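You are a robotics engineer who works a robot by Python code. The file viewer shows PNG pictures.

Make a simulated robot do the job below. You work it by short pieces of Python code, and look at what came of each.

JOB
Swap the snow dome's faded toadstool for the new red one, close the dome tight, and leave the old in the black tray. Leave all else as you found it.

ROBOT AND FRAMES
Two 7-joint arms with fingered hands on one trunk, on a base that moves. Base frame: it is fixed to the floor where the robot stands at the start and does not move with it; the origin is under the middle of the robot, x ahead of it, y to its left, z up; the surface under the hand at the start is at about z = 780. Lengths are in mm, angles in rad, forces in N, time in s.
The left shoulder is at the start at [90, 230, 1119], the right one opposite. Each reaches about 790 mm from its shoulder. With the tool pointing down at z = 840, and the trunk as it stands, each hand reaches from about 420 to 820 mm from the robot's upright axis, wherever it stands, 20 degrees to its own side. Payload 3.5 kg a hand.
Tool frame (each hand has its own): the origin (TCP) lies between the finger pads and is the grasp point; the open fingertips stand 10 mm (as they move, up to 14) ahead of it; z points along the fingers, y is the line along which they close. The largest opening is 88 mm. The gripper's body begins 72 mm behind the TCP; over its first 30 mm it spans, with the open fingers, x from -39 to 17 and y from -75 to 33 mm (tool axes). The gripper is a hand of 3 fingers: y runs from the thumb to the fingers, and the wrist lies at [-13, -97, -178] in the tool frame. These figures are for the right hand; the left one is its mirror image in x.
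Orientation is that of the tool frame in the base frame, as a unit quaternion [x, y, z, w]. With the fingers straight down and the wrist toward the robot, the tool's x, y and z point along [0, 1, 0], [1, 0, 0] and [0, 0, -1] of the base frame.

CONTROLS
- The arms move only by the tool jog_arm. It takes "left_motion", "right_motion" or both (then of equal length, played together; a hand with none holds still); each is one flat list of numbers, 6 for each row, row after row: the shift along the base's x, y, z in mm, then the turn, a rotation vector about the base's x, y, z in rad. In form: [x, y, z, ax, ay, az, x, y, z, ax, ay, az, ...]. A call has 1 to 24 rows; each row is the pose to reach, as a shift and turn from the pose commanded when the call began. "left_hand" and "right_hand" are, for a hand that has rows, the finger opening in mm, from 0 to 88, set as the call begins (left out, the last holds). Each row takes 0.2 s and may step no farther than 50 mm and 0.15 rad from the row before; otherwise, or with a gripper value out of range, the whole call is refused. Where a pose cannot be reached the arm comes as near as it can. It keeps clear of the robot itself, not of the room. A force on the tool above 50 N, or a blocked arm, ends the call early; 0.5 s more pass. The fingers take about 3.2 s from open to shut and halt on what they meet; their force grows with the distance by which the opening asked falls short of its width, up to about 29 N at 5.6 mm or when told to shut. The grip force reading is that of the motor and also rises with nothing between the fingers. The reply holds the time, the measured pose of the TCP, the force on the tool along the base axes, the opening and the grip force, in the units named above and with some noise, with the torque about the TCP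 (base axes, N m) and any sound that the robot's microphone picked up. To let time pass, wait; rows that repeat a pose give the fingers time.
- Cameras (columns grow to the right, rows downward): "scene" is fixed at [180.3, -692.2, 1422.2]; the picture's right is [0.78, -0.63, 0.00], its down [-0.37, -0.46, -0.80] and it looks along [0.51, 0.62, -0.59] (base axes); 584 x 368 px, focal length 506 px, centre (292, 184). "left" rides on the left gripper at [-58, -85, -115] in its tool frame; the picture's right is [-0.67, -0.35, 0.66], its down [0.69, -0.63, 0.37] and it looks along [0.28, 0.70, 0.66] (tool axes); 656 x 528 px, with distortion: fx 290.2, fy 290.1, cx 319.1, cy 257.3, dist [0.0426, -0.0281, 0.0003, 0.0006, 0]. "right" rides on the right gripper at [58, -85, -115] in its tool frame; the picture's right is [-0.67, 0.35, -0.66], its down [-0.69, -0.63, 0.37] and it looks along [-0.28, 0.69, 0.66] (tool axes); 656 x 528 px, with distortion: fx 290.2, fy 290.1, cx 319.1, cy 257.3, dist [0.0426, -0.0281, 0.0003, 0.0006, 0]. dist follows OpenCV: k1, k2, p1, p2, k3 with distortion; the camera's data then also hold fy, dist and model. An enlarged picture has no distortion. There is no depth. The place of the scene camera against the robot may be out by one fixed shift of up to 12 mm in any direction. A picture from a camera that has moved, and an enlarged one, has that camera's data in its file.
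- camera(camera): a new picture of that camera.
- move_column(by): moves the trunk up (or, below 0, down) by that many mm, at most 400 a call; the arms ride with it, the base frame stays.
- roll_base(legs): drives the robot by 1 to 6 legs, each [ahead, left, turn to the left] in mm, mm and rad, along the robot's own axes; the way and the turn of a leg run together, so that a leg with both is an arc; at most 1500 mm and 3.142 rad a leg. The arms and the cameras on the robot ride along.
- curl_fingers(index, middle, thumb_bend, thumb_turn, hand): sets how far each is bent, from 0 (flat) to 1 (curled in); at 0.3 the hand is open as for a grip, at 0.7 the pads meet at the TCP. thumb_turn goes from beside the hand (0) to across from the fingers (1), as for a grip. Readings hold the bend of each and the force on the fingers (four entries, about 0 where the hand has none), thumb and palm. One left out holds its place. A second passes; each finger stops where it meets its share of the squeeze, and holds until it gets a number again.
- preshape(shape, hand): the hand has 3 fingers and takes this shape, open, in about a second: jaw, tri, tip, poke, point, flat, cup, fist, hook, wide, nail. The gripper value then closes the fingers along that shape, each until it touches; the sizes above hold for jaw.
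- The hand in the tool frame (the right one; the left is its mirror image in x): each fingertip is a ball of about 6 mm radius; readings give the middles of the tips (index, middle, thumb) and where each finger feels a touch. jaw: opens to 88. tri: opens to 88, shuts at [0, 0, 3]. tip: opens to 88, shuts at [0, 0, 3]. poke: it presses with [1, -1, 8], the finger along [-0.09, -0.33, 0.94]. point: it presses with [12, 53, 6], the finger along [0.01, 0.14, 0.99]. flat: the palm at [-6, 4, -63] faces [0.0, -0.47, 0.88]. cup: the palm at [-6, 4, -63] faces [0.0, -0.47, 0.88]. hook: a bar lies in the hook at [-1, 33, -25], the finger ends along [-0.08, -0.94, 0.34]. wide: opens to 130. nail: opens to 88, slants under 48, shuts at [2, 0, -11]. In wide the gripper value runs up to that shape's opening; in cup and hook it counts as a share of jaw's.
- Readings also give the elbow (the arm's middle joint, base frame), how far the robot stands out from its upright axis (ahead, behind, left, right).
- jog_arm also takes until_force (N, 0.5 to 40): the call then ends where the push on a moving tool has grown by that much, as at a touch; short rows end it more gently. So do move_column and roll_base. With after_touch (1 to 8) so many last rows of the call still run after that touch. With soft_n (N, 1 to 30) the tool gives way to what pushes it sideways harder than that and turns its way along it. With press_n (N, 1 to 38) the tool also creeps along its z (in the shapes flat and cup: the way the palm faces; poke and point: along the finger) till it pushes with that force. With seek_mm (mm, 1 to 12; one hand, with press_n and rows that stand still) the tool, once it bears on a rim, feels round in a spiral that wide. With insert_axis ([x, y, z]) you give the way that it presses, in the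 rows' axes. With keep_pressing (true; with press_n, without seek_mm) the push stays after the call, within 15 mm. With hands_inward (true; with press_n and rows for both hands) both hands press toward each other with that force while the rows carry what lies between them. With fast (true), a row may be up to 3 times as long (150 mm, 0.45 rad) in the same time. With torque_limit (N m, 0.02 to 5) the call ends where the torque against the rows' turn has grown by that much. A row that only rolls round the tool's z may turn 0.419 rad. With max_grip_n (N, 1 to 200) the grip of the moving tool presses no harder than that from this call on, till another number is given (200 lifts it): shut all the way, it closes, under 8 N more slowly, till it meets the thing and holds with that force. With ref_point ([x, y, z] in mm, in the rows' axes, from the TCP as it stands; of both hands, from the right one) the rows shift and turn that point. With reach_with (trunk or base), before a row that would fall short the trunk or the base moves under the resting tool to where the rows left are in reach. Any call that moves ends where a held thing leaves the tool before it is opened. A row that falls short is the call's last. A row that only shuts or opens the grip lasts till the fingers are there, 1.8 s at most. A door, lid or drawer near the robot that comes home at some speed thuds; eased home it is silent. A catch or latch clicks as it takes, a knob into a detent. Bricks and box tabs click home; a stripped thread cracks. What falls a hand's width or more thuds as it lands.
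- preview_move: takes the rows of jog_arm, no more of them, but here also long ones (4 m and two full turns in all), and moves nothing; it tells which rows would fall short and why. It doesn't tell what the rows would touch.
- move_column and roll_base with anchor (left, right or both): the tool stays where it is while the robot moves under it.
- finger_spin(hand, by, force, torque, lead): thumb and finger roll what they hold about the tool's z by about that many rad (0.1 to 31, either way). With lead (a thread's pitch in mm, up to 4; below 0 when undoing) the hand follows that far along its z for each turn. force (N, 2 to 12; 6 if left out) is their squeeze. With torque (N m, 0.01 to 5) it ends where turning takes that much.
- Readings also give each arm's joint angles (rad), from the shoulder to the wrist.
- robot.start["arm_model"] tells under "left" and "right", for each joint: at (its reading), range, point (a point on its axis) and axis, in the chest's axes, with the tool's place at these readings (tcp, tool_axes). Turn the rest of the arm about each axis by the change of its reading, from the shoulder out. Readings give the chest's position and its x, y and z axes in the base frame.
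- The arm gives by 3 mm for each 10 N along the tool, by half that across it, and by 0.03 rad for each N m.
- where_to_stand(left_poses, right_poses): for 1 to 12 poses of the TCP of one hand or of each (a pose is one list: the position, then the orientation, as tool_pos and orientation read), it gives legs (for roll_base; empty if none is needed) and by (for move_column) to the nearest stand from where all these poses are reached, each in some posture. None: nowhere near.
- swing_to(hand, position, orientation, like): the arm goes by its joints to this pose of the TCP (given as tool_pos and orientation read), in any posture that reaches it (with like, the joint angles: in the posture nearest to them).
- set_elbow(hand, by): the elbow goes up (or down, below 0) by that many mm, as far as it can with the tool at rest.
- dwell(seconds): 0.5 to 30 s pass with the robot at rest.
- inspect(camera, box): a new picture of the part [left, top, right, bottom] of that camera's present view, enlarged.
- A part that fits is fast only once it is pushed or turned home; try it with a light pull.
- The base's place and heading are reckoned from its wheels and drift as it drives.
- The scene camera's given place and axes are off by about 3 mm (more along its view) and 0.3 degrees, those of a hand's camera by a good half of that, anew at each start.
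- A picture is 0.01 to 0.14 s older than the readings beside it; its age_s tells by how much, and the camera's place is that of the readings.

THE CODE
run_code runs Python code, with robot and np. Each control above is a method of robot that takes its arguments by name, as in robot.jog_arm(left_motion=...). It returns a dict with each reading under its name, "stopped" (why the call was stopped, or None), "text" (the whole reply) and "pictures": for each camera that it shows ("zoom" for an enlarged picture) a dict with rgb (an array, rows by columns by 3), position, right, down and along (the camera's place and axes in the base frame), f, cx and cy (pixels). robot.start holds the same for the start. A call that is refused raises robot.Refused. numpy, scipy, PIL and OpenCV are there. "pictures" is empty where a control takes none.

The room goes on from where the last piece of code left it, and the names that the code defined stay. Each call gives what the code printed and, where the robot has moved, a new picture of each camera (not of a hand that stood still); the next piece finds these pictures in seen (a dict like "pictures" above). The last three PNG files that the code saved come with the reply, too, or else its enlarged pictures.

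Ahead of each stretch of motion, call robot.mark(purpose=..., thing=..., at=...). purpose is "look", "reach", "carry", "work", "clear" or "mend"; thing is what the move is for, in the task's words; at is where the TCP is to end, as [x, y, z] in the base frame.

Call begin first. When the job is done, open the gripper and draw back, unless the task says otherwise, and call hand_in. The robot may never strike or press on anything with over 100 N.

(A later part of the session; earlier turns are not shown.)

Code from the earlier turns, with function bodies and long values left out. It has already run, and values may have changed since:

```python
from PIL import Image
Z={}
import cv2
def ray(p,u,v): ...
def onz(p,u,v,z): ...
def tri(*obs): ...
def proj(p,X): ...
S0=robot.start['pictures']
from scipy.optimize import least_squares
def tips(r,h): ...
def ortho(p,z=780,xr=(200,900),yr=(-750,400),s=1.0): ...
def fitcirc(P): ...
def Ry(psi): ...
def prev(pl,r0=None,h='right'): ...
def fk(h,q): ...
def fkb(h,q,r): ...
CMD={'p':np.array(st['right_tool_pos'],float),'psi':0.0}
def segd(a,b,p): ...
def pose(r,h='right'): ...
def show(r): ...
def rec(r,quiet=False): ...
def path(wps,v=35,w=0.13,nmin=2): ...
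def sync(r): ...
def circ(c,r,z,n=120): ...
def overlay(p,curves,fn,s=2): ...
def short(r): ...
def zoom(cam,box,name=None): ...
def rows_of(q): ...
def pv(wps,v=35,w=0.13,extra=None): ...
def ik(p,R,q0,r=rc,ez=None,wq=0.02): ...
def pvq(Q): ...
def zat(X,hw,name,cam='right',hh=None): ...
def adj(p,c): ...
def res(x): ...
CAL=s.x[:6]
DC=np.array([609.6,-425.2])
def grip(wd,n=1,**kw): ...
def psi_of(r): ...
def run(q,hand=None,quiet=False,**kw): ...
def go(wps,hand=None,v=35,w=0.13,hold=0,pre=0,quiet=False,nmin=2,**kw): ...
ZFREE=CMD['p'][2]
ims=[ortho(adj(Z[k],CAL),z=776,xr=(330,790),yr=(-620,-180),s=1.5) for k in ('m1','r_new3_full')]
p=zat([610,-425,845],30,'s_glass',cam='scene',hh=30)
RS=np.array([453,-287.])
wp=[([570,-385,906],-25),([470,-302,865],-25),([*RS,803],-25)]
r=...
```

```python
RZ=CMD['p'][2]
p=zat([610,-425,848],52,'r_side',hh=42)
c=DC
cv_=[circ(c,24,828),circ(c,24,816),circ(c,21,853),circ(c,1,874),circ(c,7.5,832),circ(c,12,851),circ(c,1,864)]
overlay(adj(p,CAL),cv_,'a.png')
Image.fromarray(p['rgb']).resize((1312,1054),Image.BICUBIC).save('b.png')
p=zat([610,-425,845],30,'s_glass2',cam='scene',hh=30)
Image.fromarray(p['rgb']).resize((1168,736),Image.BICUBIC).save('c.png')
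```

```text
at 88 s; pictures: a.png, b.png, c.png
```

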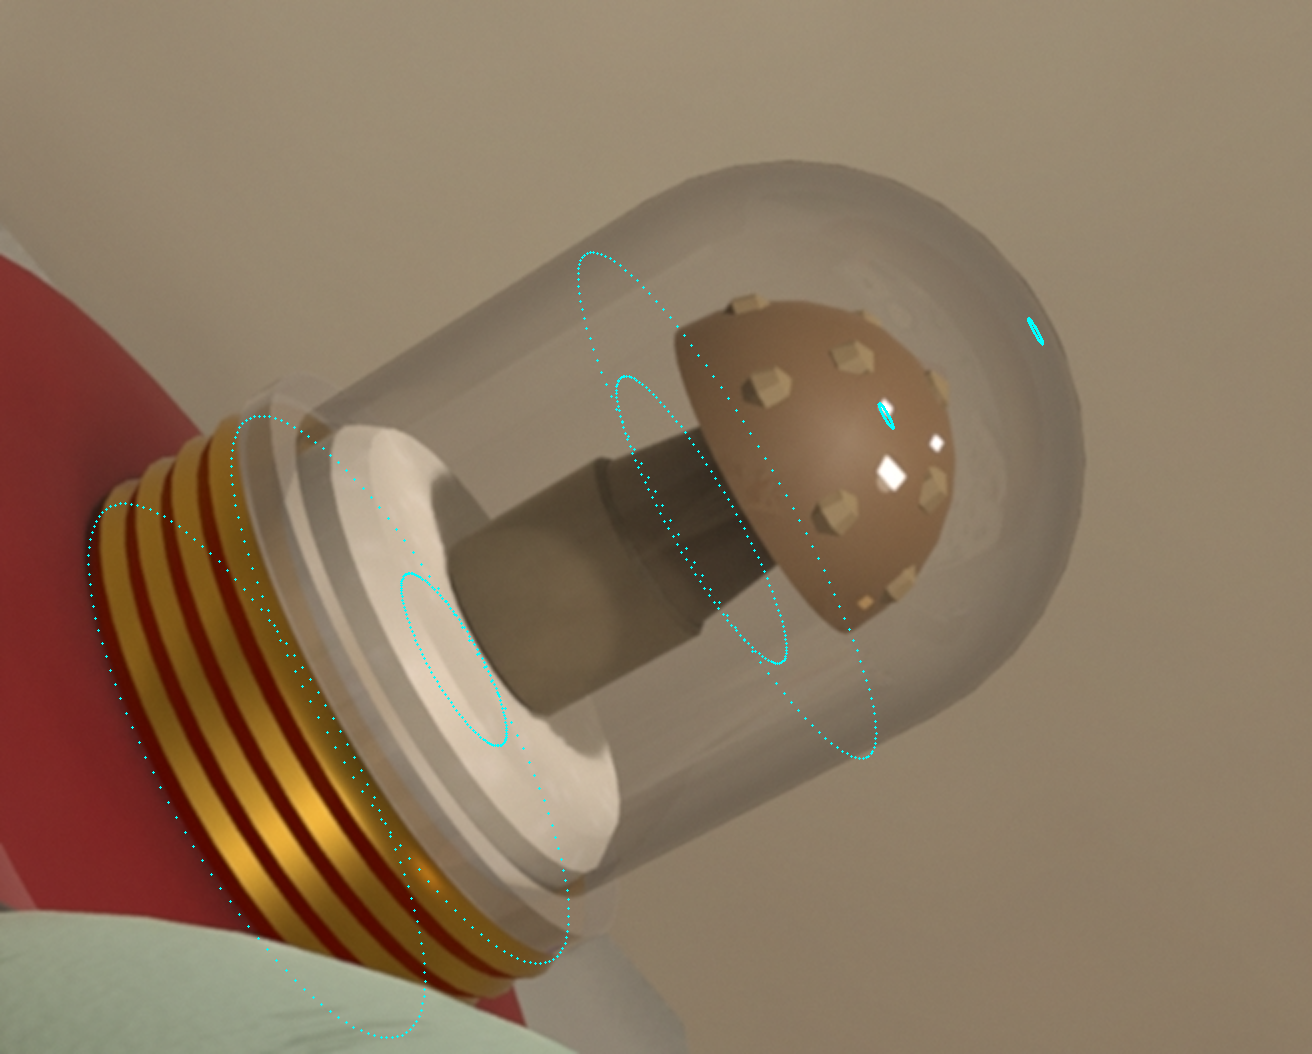

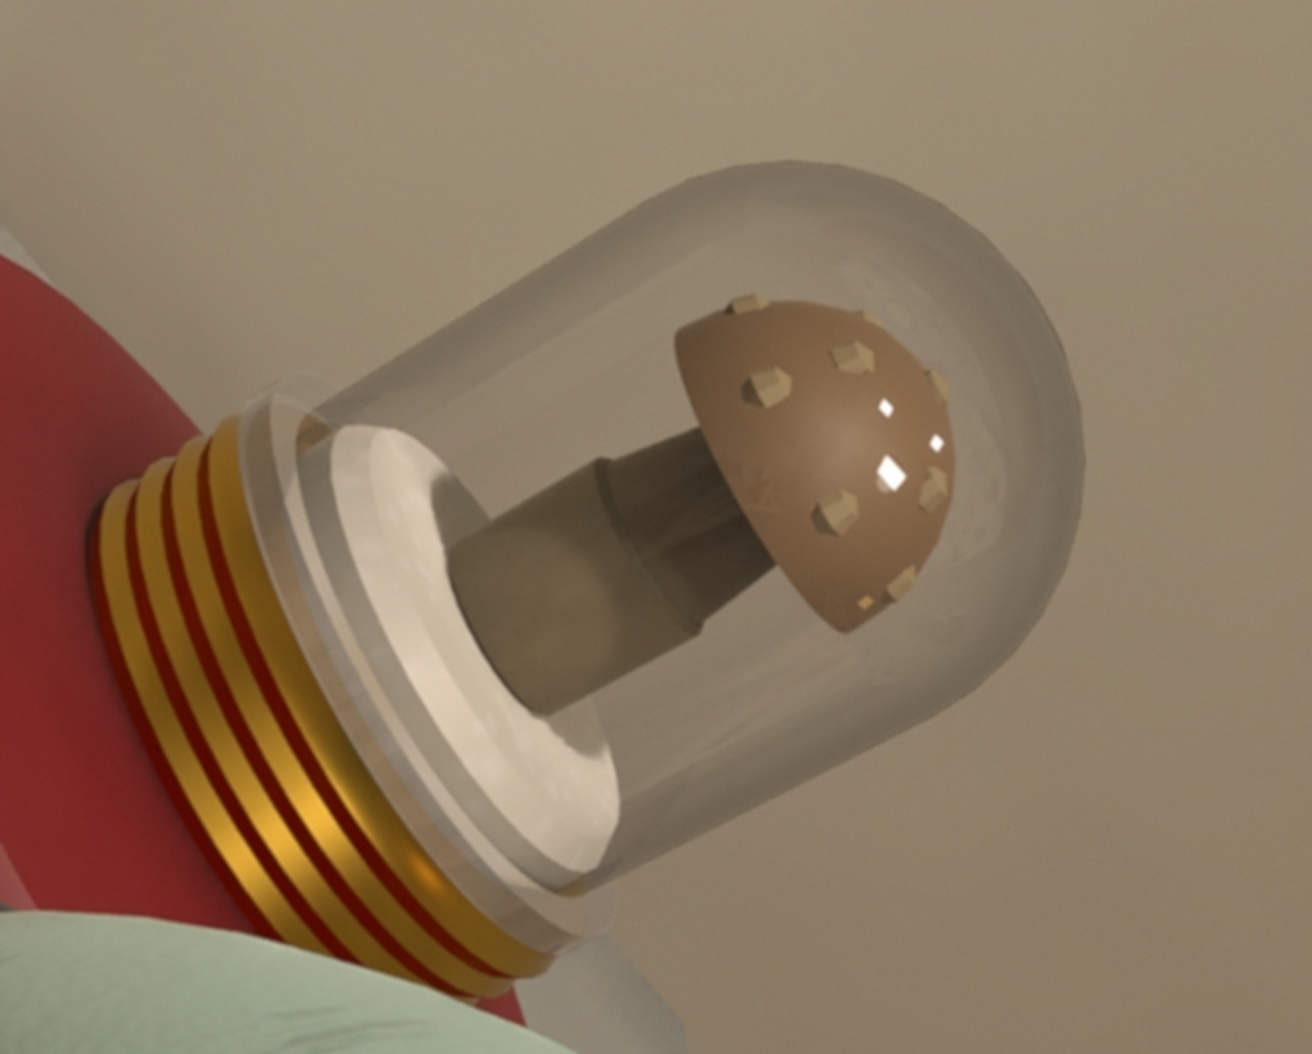

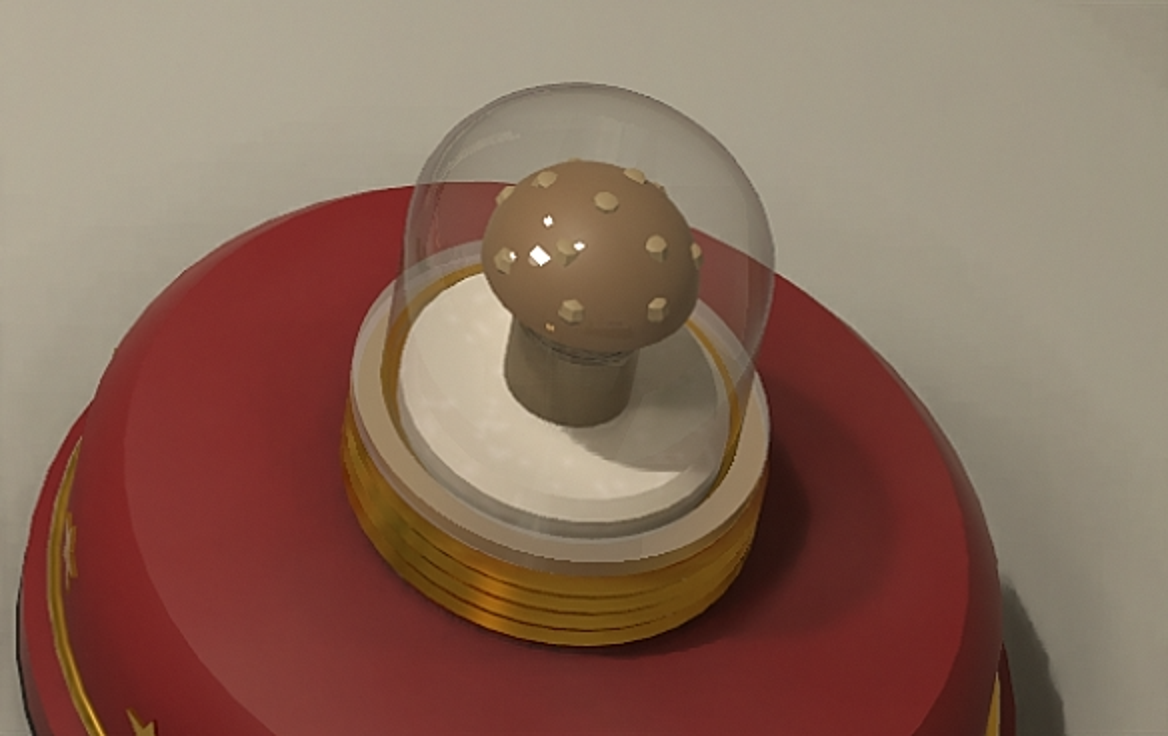

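```python
def side(p,c,zr,hw=32,s=12,grid=True):
    d=np.r_[np.array(c[:2])-p['position'][:2],0];d/=np.linalg.norm(d);e=np.array([d[1],-d[0],0])
    us=np.arange(-hw,hw,1/s);zs=np.arange(zr[1],zr[0],-1/s);U,Zz=np.meshgrid(us,zs)
    P=np.r_[c[:2],0]+U.ravel()[:,None]*e+Zz.ravel()[:,None]*[0,0,1];uv=proj(p,P)
    im=cv2.remap(np.ascontiguousarray(p['rgb']),uv[:,0].reshape(U.shape).astype('f4'),uv[:,1].reshape(U.shape).astype('f4'),cv2.INTER_CUBIC)
    im=(255*(im/255.)**0.75).astype('u1')
    if grid:
        g=im.copy()
        for z in range(int(np.ceil(zr[0]/5))*5,int(zr[1]),5):
            r=int((zr[1]-z)*s);cv2.line(g,(0,r),(g.shape[1],r),(0,255,255),1);cv2.putText(im,str(z),(2,r-2),0,0.4,(0,0,255));cv2.putText(g,str(z),(2,r-2),0,0.4,(0,0,255))
        for u in range(-int(hw//5)*5,int(hw),5):
            cc=int((u+hw)*s);cv2.line(g,(cc,0),(cc,g.shape[0]),(255,0,255) if u==0 else (0,255,255),1)
        im=cv2.addWeighted(im,0.7,g,0.3,0)
    return im
Image.fromarray(side(adj(Z['r_side'],CAL),DC,(805,882))).save('a.png')
Image.fromarray(np.hstack([side(adj(Z['r_new'],CAL),[480,-455.7],(765,825),hw=25),side(adj(Z['r_dome'],CAL),DC,(820,880),hw=25)])).save('b.png')
```

```text
at 88 s; pictures: a.png, b.png
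```

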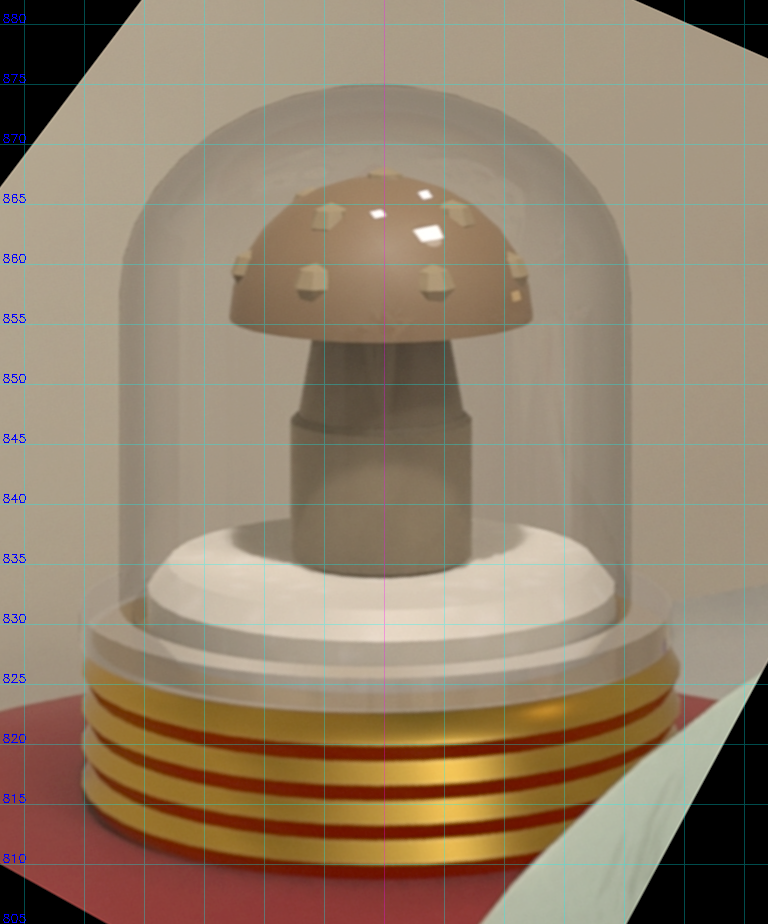

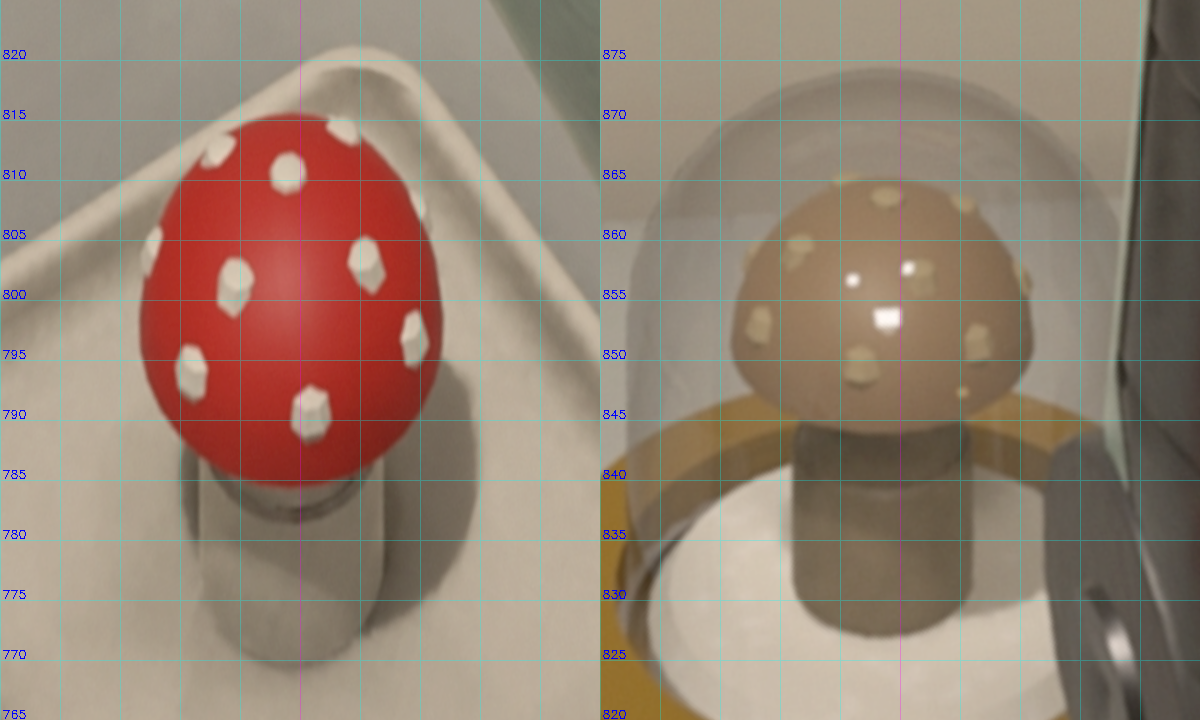

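```python
robot.mark(purpose='clear',thing="dome's screw ring",at=[*RS,830])
r=go([([*RS,825],-25)],hand=68,pre=5,v=14)
zat([*RS,785],80,'r_ring2')
robot.mark(purpose='reach',thing="glass dome",at=[*DC,852])
wp=[([490,-320,878],-25),([585,-402,900],-25),([*DC,885],-25),([*DC,852],-25)]
if pv(wp,v=28):
    r=go(wp,v=28,hand=60)
    zat([610,-425,845],40,'s_gl0',cam='scene',hh=34)
    zat([610,-425,845],100,'r_gl0')
```

```text
t=90.4 stop=None p=[ 452.9 -287.2  823.8] psi=-25.3 zax=[-1.  2.] F=[0.3, 1.1, 0.3] T=[-0.01, 0.0, 0.01] w=67.7 gf=0.1
   ff [0.0, 0.1, 0.1, 0.1, 0.0, 0.1] tips [[5.7, 39.9, 2.5], [-9.1, 40.0, 2.7], [-0.4, -40.5, 1.9]] elbow [ 233.1 -501.  1094.3] pen-forearm 155 q [1.152, 1.429, -1.274, 2.339, 1.155, -1.667, 2.321] chest [33.0, -0.4, 1099.3]
    {"right joints allow a turn about the tool's z of": [0.524, -0.873]}
11 every row is in reach
t=92.9 stop=None p=[ 610.1 -425.8  851.2] psi=-25.3 zax=[-2.  3.] F=[-0.1, 0.9, 0.6] T=[-0.02, 0.02, -0.01] w=58.3 gf=0.0
   ff [0.0, 0.0, 0.0, 0.0, 0.1, 0.0] tips [[4.2, 36.3, 2.6], [-9.2, 35.9, 2.7], [-0.2, -36.6, 2.2]] elbow [ 254.2 -494.  1099.5] pen-forearm 92 q [1.216, 1.384, -1.176, 1.567, 1.306, -1.162, 1.466] chest [33.5, -0.8, 1099.5]
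    {"right joints allow a turn about the tool's z of": [1.745, -1.745]}
at 93 s; pictures: scene, right, 197_zoom.png, 201_zoom.png, 203_zoom.png
```

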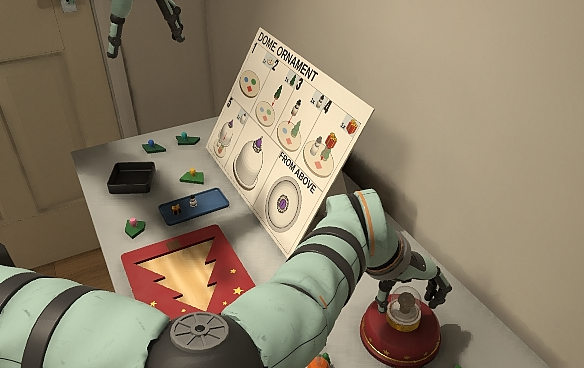

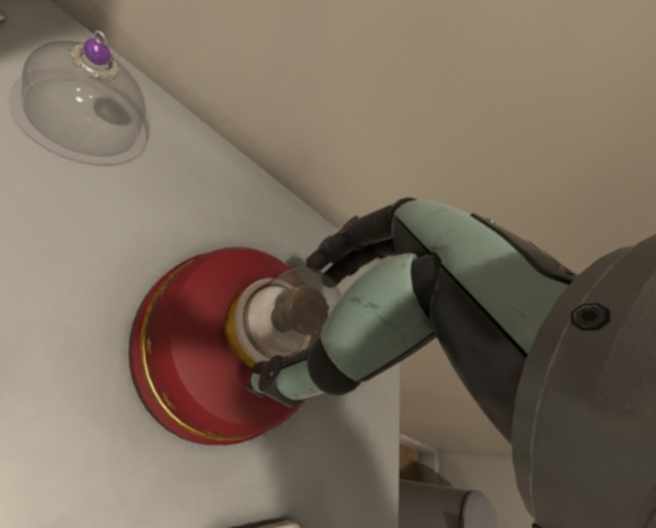

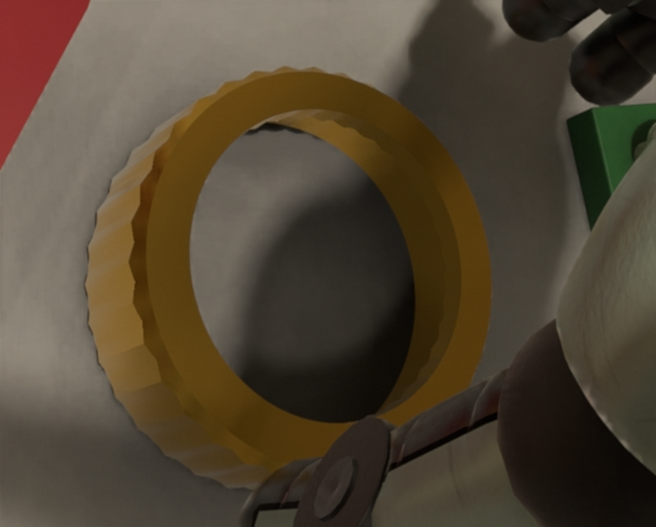

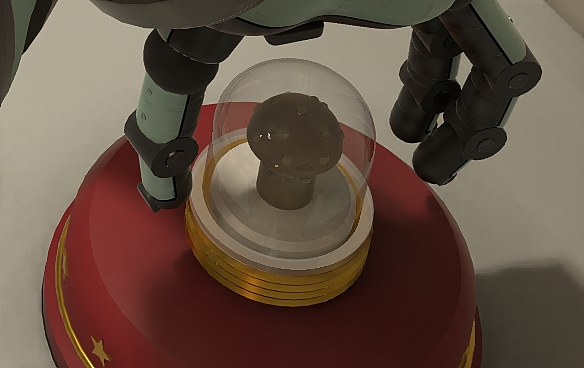

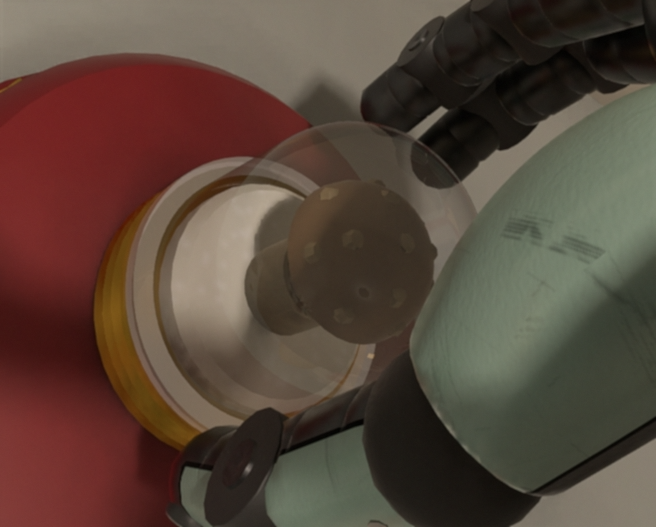

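```python
r=grip(20,n=2,max_grip_n=10)
zat([610,-425,845],40,'s_gl1',cam='scene',hh=34)
zat([610,-425,845],100,'r_gl1')
if r['right_finger forces'][4]>4:
    robot.mark(purpose='carry',thing="glass dome",at=[634,-314,800])
    r=go([([*DC,862],-25)],v=3,until_force=5)
    zat([610,-425,845],40,'s_gl2',cam='scene',hh=34)
```

```text
t=94.2 stop=None p=[ 609.8 -425.6  851.6] psi=-25.3 zax=[-1.  2.] F=[-0.6, 0.5, -0.2] T=[-0.01, 0.0, 0.0] w=35.0 gf=10.3
   ff [6.4, 3.1, 0.0, 0.0, 10.2, 0.0] tips [[5.1, 23.5, 3.3], [-9.3, 22.0, 3.4], [-0.2, -25.4, 3.0]] elbow [ 254.2 -494.  1099.5] pen-forearm 93 q [1.216, 1.384, -1.176, 1.567, 1.306, -1.162, 1.468] chest [33.2, -0.7, 1099.5]
    {'left_mean force': [-0.21, 0.19, 0.14], 'right_mean force': [-0.46, 0.14, 0.12], 'right_touch': [[4.3, 19.6, 3.4], [-7.9, 19.4, 2.4], [0.2, -20.7, 2.8]], "right joints allow a turn about the tool's z of": [1.745, -1.745]}
t=95.5 stop=None p=[ 610.1 -425.8  862.1] psi=-25.3 zax=[-1.  2.] F=[0.0, 1.2, 0.4] T=[-0.02, -0.02, -0.03] w=34.6 gf=9.7
   ff [6.9, 3.1, 0.0, 0.0, 10.1, 0.1] tips [[5.1, 23.5, 3.3], [-10.1, 21.7, 2.8], [-0.2, -25.4, 3.0]] elbow [ 251.2 -493.  1104.9] pen-forearm 101 q [1.23, 1.396, -1.169, 1.58, 1.326, -1.182, 1.464] chest [33.4, -0.8, 1099.5]
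    {'right_touch': [[3.9, 20.6, 2.9], [-8.4, 18.0, 3.7], [-0.7, -20.7, 2.7]], "right joints allow a turn about the tool's z of": [1.396, -1.745]}
at 96 s; pictures: scene, right, 207_zoom.png, 209_zoom.png, 212_zoom.png
```

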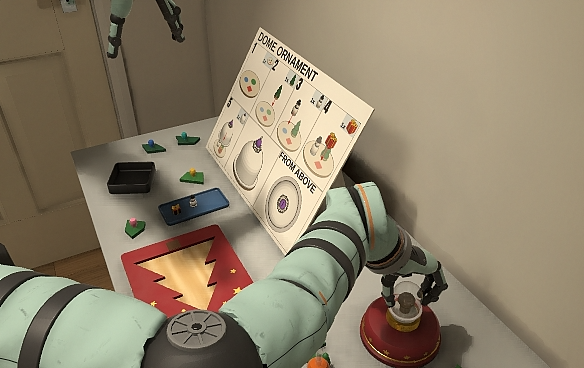

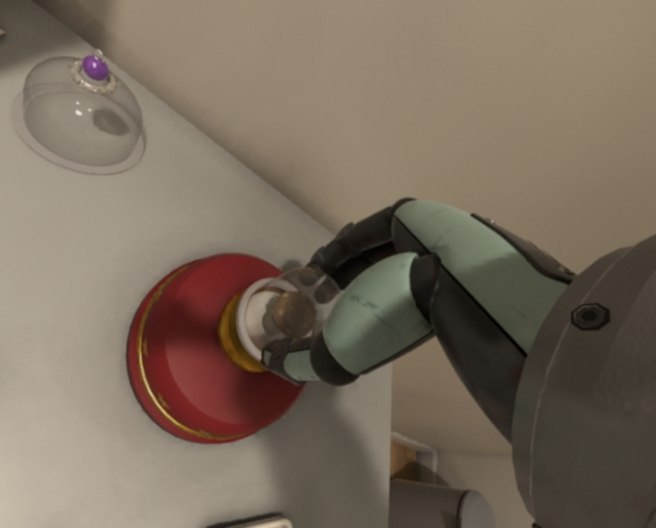

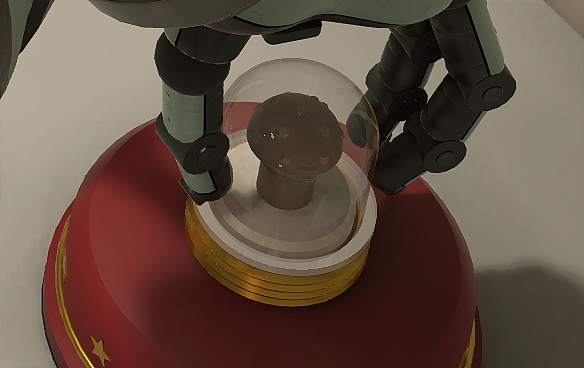

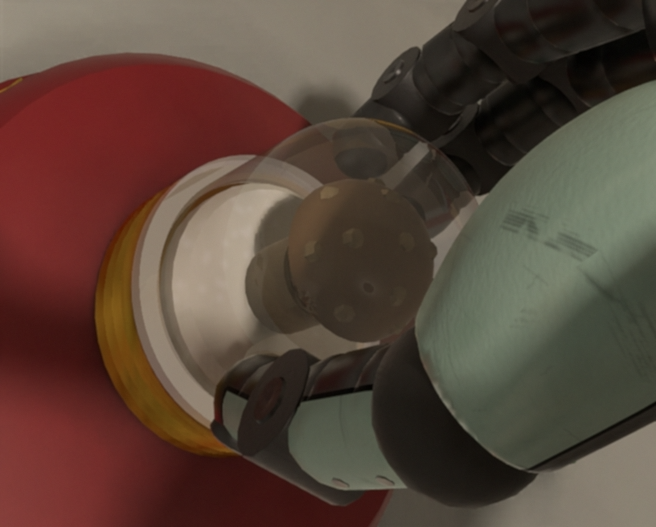

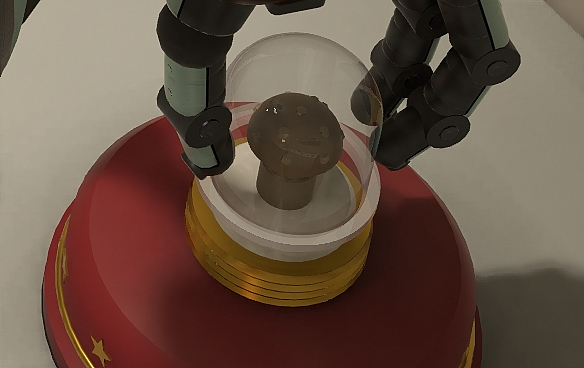

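```python
print('sheet top',tri((S0['scene'],376,109),(S0['left'],417,63)))
GS=np.array([630,-317.])
wp=[([*DC,890],-25),([*DC,902],-25),([616,-390,905],-21),([*GS,870],-13),([*GS,810],-12)]
if pv(wp,v=22):
    r=go(wp,v=22)
    r=go([([*GS,795],-12)],v=1.6,until_force=2.5)
    print(CMD);GZ=CMD['p'][2]
    zat([*GS,795],100,'r_gl3')
    zat([*GS,795],45,'s_gl3',cam='scene')
    zat([610,-425,845],30,'s_old',cam='scene',hh=30)
```

```text
sheet top (array([ 719.3 , -232.84, 1050.26]), [1.9037940703251468, 1.9037940703253158])
12 every row is in reach
t=98.3 stop=None p=[ 627.7 -316.4  810.6] psi=-12.3 zax=[-3.  0.] F=[0.7, 0.2, -0.2] T=[0.01, -0.02, -0.02] w=34.6 gf=10.1
   ff [7.0, 3.1, 0.0, 0.0, 10.1, 0.1] tips [[5.1, 23.5, 3.3], [-10.1, 21.7, 2.8], [-0.2, -25.4, 3.0]] elbow [ 293.1 -457.9 1061.6] pen-forearm 89 q [1.227, 1.166, -1.197, 1.567, 1.176, -1.145, 1.449] chest [33.6, -0.5, 1099.6]
    {'right_touch': [[4.4, 20.1, 2.7], [-8.2, 18.5, 3.0], [0.9, -20.9, 3.6]], "right joints allow a turn about the tool's z of": [1.396, -1.745]}
t=100.2 stop=stopped in row 7 (right hand): the force on the tool changed by as much as was asked; the commanded pose now lies on the row's line, as far along as the tool got p=[ 629.9 -317.   800.6] psi=-12.3 zax=[-3.  0.] F=[-1.1, 0.0, 0.2] T=[-0.01, -0.01, 0.0] w=35.0 gf=10.1
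   ff [7.2, 2.6, 0.1, 0.1, 9.8, 0.0] tips [[5.1, 23.5, 3.3], [-9.2, 23.0, 3.3], [-0.2, -25.1, 2.0]] elbow [ 294.  -458.1 1058.6] pen-forearm 85 q [1.213, 1.152, -1.199, 1.552, 1.157, -1.131, 1.447] chest [33.6, -0.4, 1099.6]
    {'right_touch': [[5.0, 20.1, 3.1], [-8.2, 19.6, 3.2], [-0.1, -20.5, 1.8]], "right joints allow a turn about the tool's z of": [1.745, -1.745], 'stopped in row 7 (right hand)': "the force on the tool changed by as much as was asked; the commanded pose now lies on the row's line, as far along as the tool got"}
{'p': array([ 630.  , -317.  ,  800.59]), 'psi': -12.0}
at 100 s; pictures: scene, right, 218_zoom.png, 220_zoom.png, 222_zoom.png
```

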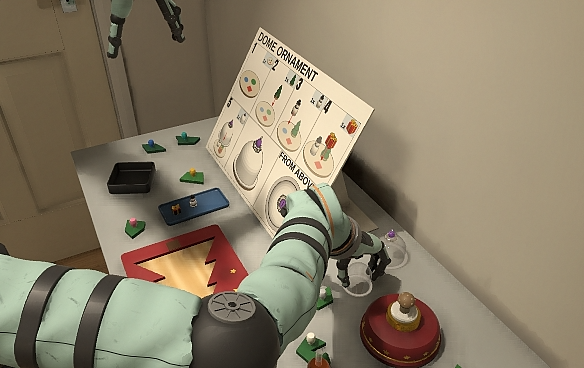

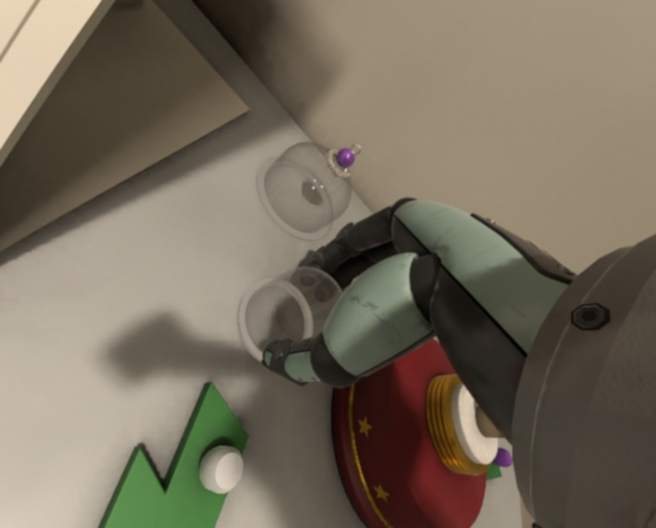

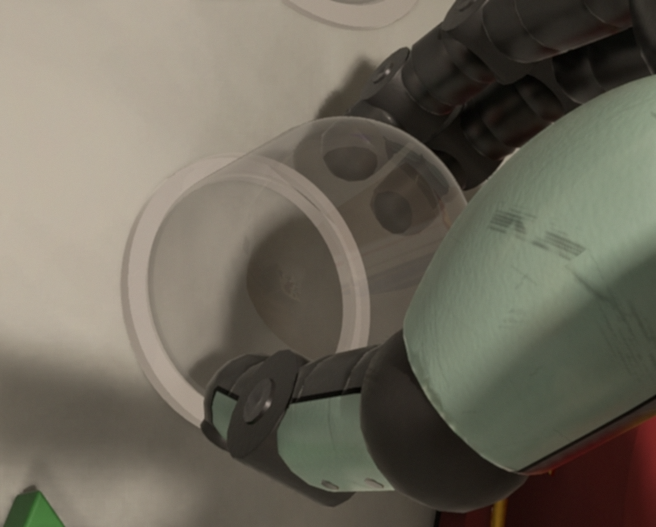

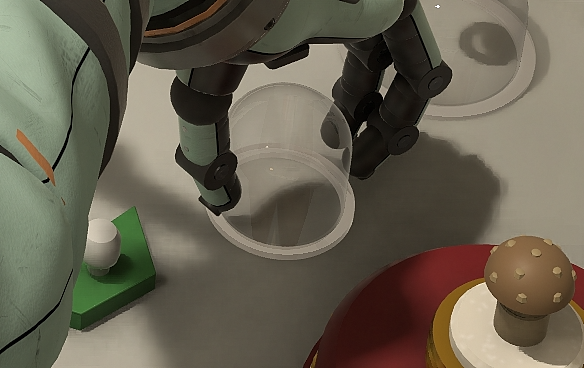

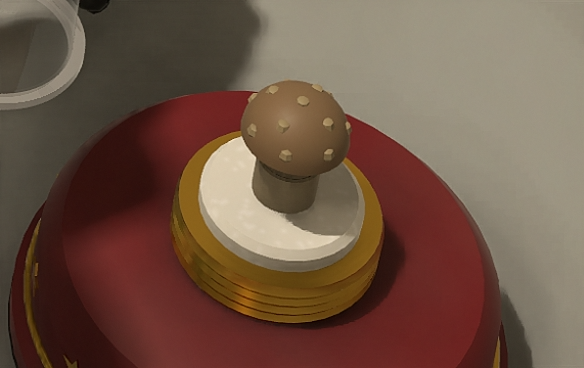

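```python
robot.mark(purpose='clear',thing="glass dome",at=[*GS,845])
r=go([([*GS,843],-12)],hand=54,pre=5,v=15)
zat([*GS,795],80,'r_gl4');zat([*GS,795],45,'s_gl4',cam='scene')
PS=-35
OFF=np.array([-1.5,0.5,0])
TP=(np.r_[DC,0]-Ry(PS).apply(OFF))[:2];print(TP)
robot.mark(purpose='reach',thing="faded toadstool",at=[*TP,847.5])
wp=[([625,-345,885],-18),([612,-410,893],-32),([*TP,878],PS),([*TP,847.5],PS)]
if pv(wp,v=20):
    r=go(wp,v=20,hand=42)
    zat([610,-425,845],30,'s_o0',cam='scene',hh=30)
    zat([610,-425,845],70,'r_o0')
```

```text
t=103.1 stop=None p=[ 629.7 -317.2  844.3] psi=-12.2 zax=[-2. -1.] F=[0.0, -0.2, 0.3] T=[0.0, -0.01, -0.04] w=52.4 gf=0.1
   ff [0.1, 0.1, 0.0, 0.0, 0.1, 0.0] tips [[4.4, 33.4, 3.5], [-9.5, 33.2, 3.8], [-1.7, -33.7, 1.6]] elbow [ 289.6 -459.5 1075.7] pen-forearm 106 q [1.269, 1.203, -1.173, 1.6, 1.255, -1.208, 1.433] chest [33.4, -0.4, 1099.6]
    {"right joints allow a turn about the tool's z of": [1.396, -1.745]}
[ 610.05 -423.68]
9 every row is in reach
t=105.3 stop=None p=[ 609.9 -424.1  847. ] psi=-35.1 zax=[-4. -0.] F=[-0.8, 0.3, 0.0] T=[0.0, 0.0, 0.01] w=41.3 gf=0.1
   ff [0.1, 0.1, 0.0, 0.0, 0.0, 0.1] tips [[5.1, 27.4, 3.4], [-9.0, 26.2, 3.5], [0.3, -27.3, 3.1]] elbow [ 263.1 -486.6 1091.1] pen-forearm 92 q [1.22, 1.339, -1.164, 1.564, 1.293, -1.325, 1.703] chest [33.4, -0.7, 1099.6]
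    {"right joints allow a turn about the tool's z of": [1.571, -1.92]}
at 105 s; pictures: scene, right, 228_zoom.png, 232_zoom.png, 234_zoom.png
```

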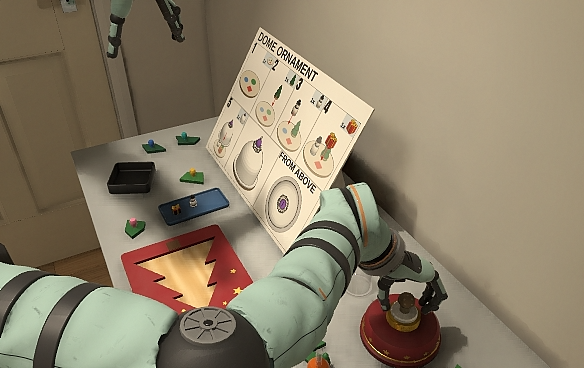

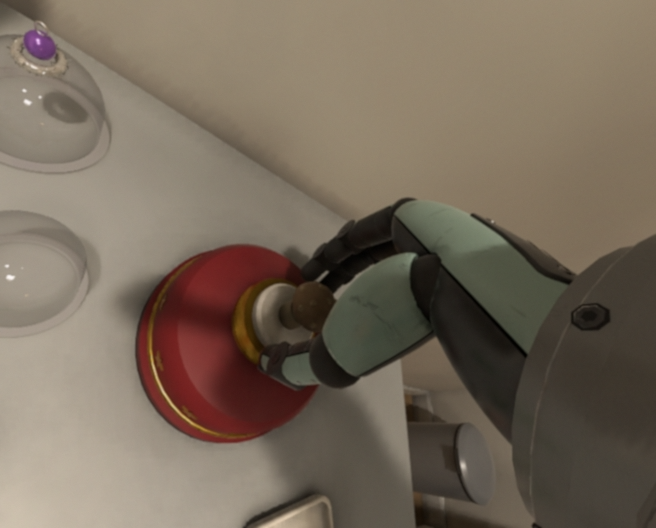

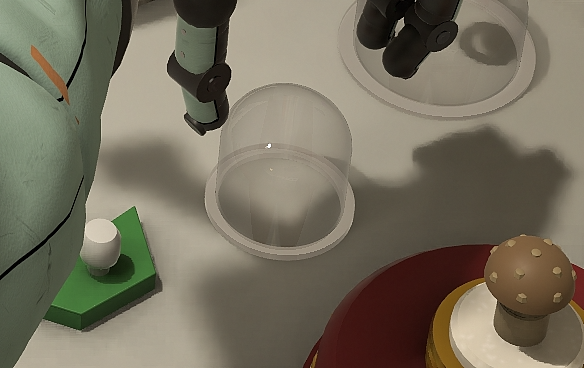

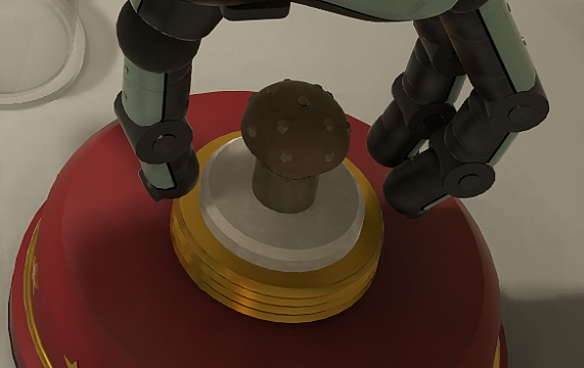

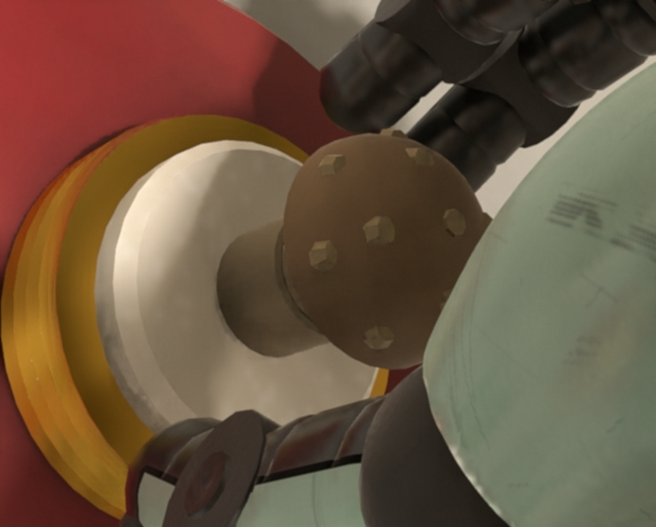

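```python
r=grip(0,n=2,max_grip_n=16)
if r['right_finger forces'][4]<10: r=rec(robot.dwell(seconds=0.6))
zat([610,-425,845],30,'s_o1',cam='scene',hh=30)
zat([610,-425,845],70,'r_o1')
```

```text
t=107.4 stop=None p=[ 610.1 -423.8  846.9] psi=-35.1 zax=[-3.  1.] F=[1.3, -1.0, -0.8] T=[-0.02, -0.04, 0.0] w=8.4 gf=11.5
   ff [8.2, 4.3, 0.1, 0.1, 9.6, 0.0] tips [[4.5, 8.0, 3.0], [-8.7, 7.4, 2.7], [-0.4, -11.0, 2.3]] elbow [ 263.1 -486.6 1091.1] pen-forearm 92 q [1.218, 1.339, -1.164, 1.566, 1.292, -1.326, 1.705] chest [33.7, -0.8, 1099.6]
    {'left_mean force': [0.21, 0.07, 0.03], 'right_mean force': [0.66, -0.17, 0.12], 'right_touch': [[2.4, 7.4, 2.9], [-5.7, 6.8, 3.2], [-0.5, -6.8, -1.3]], "right joints allow a turn about the tool's z of": [1.571, -1.92]}
t=108.0 stop=None p=[ 610.1 -423.9  846.9] psi=-35.1 zax=[-3.  1.] F=[1.6, -0.2, -1.1] T=[0.0, -0.06, -0.02] w=8.3 gf=11.3
   ff [8.4, 4.5, 0.0, 0.1, 9.5, 0.0] tips [[5.3, 8.6, 4.2], [-8.8, 8.7, 2.9], [-0.4, -11.0, 2.3]] elbow [ 263.1 -486.6 1091.1] pen-forearm 92 q [1.22, 1.339, -1.164, 1.566, 1.292, -1.326, 1.703] chest [33.7, -0.9, 1099.6]
    {'left_mean force': [0.05, 0.14, -0.28], 'right_mean force': [1.3, -0.65, -0.32], 'right_touch': [[2.4, 6.7, 2.4], [-5.6, 6.5, 3.4], [-1.4, -8.0, -1.3]]}
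at 108 s; pictures: scene, right, 239_zoom.png, 241_zoom.png
```

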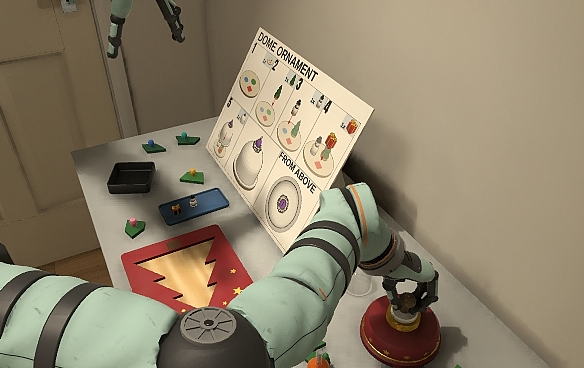

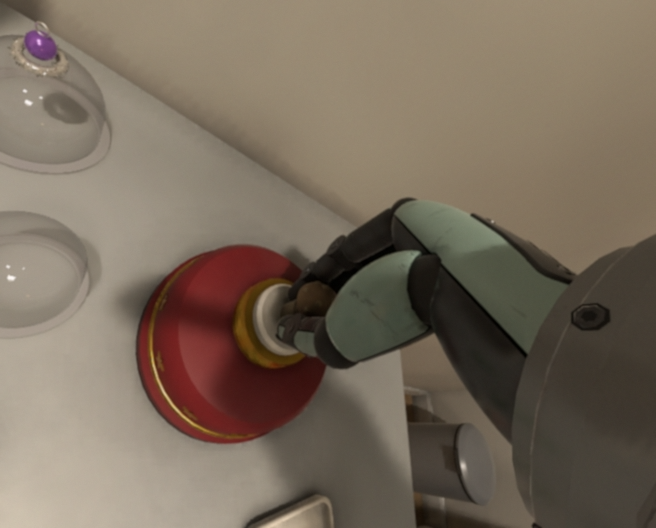

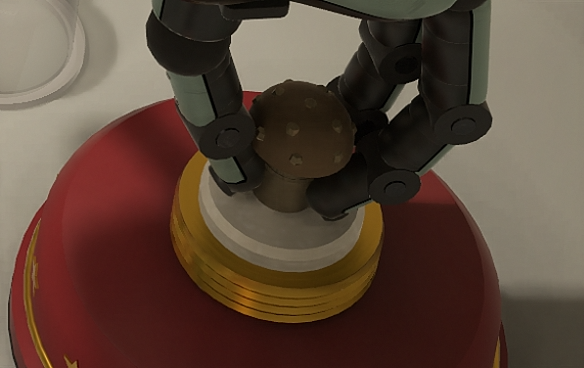

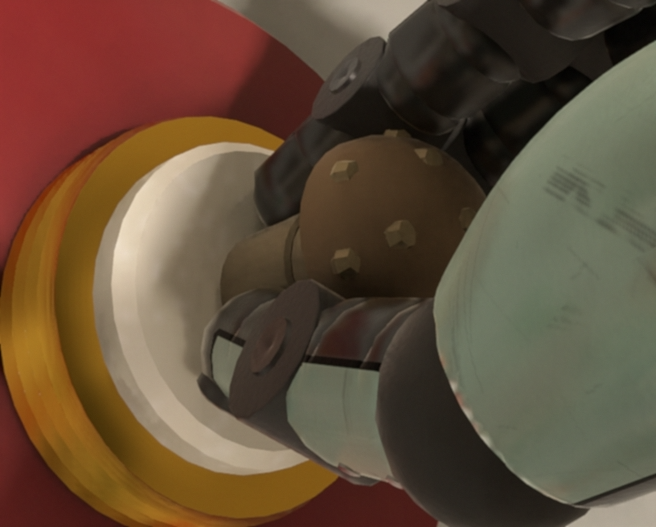

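```python
robot.mark(purpose='work',thing="pull out the faded toadstool",at=[*TP,868])
r=go([([*TP,866],PS)],v=2,until_force=14)
zat([610,-425,845],30,'s_o2',cam='scene',hh=30)
zat([610,-425,850],70,'r_o2')
```

```text
t=110.3 stop=None p=[ 608.9 -423.7  866. ] psi=-35.1 zax=[-6. -1.] F=[-0.9, -0.1, -0.4] T=[-0.02, 0.0, 0.01] w=9.0 gf=11.4
   ff [7.7, 3.3, 0.1, 0.0, 10.1, 0.0] tips [[5.0, 9.7, 3.3], [-8.4, 8.0, 2.4], [1.5, -11.3, 2.2]] elbow [ 261.2 -488.3 1102.1] pen-forearm 106 q [1.271, 1.363, -1.183, 1.578, 1.34, -1.351, 1.696] chest [33.6, -0.7, 1099.1]
    {'right_touch': [[4.6, 6.7, 2.5], [-7.8, 5.1, 3.3], [0.2, -8.0, -0.6]], "right joints allow a turn about the tool's z of": [1.222, -1.92]}
at 110 s; pictures: scene, right, 245_zoom.png, 247_zoom.png
```

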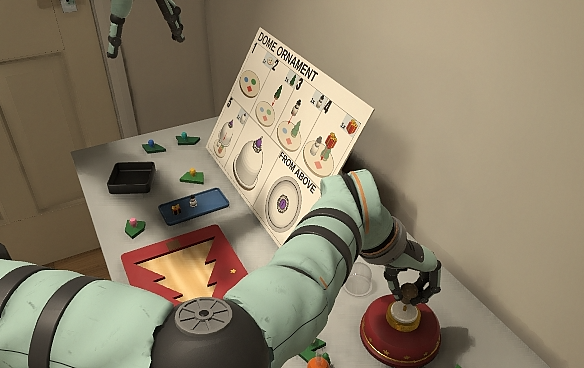

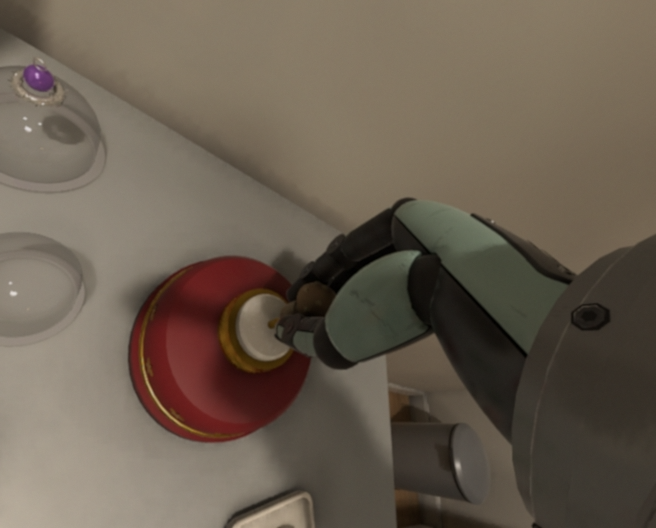

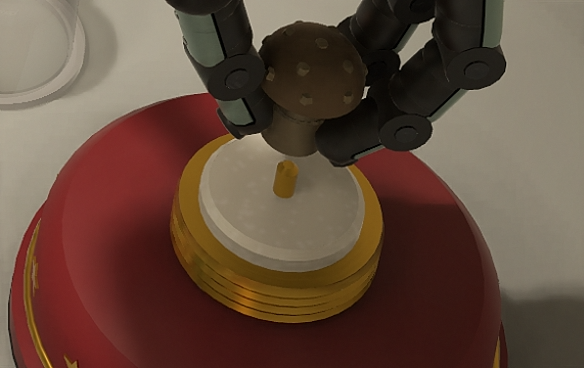

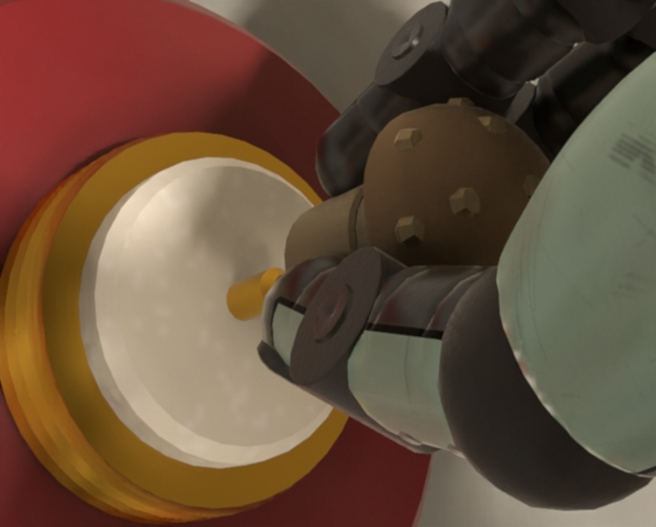

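```python
# scene shift from known points
kp=[(np.r_[DC,835.5],Z['s_o2'],(284,190)),(np.r_[GS,779],Z['s_gl4'],(280,198)),(np.r_[RS,791],Z['s_ring1'],(284,153))]
def f(d):
    e=[]
    for X,p,uv in kp:
        o,dd=ray(p,*uv);e+=list(np.cross(dd,X-o-d))
    return np.r_[e,d/8]
s=least_squares(f,np.zeros(3));SH=s.x;print(SH,s.fun)
def sadj(p):
    q=dict(p);q['position']=p['position']+SH;return q
cs=[(188,93),(473,86),(428,252),(117,258)];cl=[(150,395),(172,82),(415,150),(398,488)]
for z in (800,806,812):
    A=np.array([onz(sadj(Z['s_tray']),*c,z) for c in cs]);B=np.array([onz(Z['l_tray'],*c,z) for c in cl]);print(z,A.mean(0),B.mean(0));print(A[:,:2].ravel(),B[:,:2].ravel())
print([onz(sadj(Z['s_tray']),*c,776) for c in [(133,326),(436,318)]])
TR=np.array([467,192.])
for a in (10,20,90):
    print(a);pv([([590,-395,880],-30),([495,-230,875],-10+a/4),([470,100,865],a*0.9),([*TR,840],a),([*TR,805],a)],v=42,extra=[([*TR,788],a)])
```

```text
[ 0.09 -4.16 -7.31] [ 1.31 -0.79  0.6  -0.69  0.13 -0.41 -0.85  0.59  0.01  0.01 -0.52 -0.91]
800 [467.05 194.46 800.  ] [470.29 193.1  800.  ]
[457.66 253.1  525.28 203.03 477.05 134.74 408.21 186.97] [462.43 251.97 530.64 201.17 475.48 134.12 412.6  185.14]
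806 [464.25 185.77 806.  ] [469.   189.43 806.  ]
[454.96 243.83 521.91 194.25 474.16 126.63 405.99 178.35] [461.24 247.55 528.59 197.4  474.12 131.21 412.04 181.58]
812 [461.46 177.08 812.  ] [467.71 185.77 812.  ]
[452.25 234.57 518.55 185.48 471.26 118.52 403.77 169.73] [460.05 243.14 526.53 193.63 472.76 128.29 411.48 178.01]
[array([407.66, 187.4 , 776.  ]), array([476.08, 136.67, 776.  ])]
10
20 every row is in reach
20
20 every row is in reach
90
22 every row is in reach
at 110 s; pictures: scene
```

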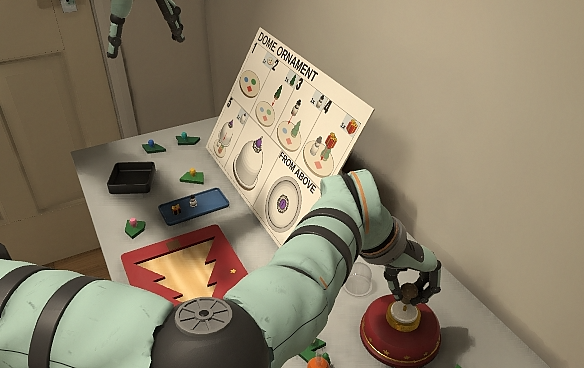

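```python
TR=np.array([468,194.])
robot.mark(purpose='carry',thing="faded toadstool to the black tray",at=[*TR,791])
wp=[([590,-395,878],-30),([495,-230,872],-5),([470,100,860],12),([*TR,838],15),([*TR,808],15)]
if pv(wp,v=40):
    r=go(wp,v=40)
    zat([*TR,790],130,'r_t0')
    zat([610,-425,845],30,'s_pin',cam='scene',hh=30)
    zat([*TR,800],50,'s_t0',cam='scene')
```

```text
18 every row is in reach
t=115.1 stop=None p=[466.6 193.  808.9] psi=15.1 zax=[-4.  5.] F=[-1.3, 0.6, -0.1] T=[-0.01, -0.03, -0.02] w=8.3 gf=10.8
   ff [7.7, 4.1, 0.1, 0.0, 10.2, 0.0] tips [[5.0, 9.7, 3.3], [-8.4, 8.0, 2.4], [0.3, -10.6, 1.3]] elbow [ 364.5 -129.1 1024.3] pen-forearm 336 q [1.578, 0.033, -1.381, 1.356, 1.162, -1.637, 1.974] chest [34.9, 0.1, 1097.5]
    {'right_touch': [[2.6, 6.2, 2.1], [-6.2, 5.0, 2.9], [-1.0, -7.6, 0.1]], "right joints allow a turn about the tool's z of": [0.524, -1.92]}
at 115 s; pictures: scene, right, 256_zoom.png, 258_zoom.png, 260_zoom.png
```

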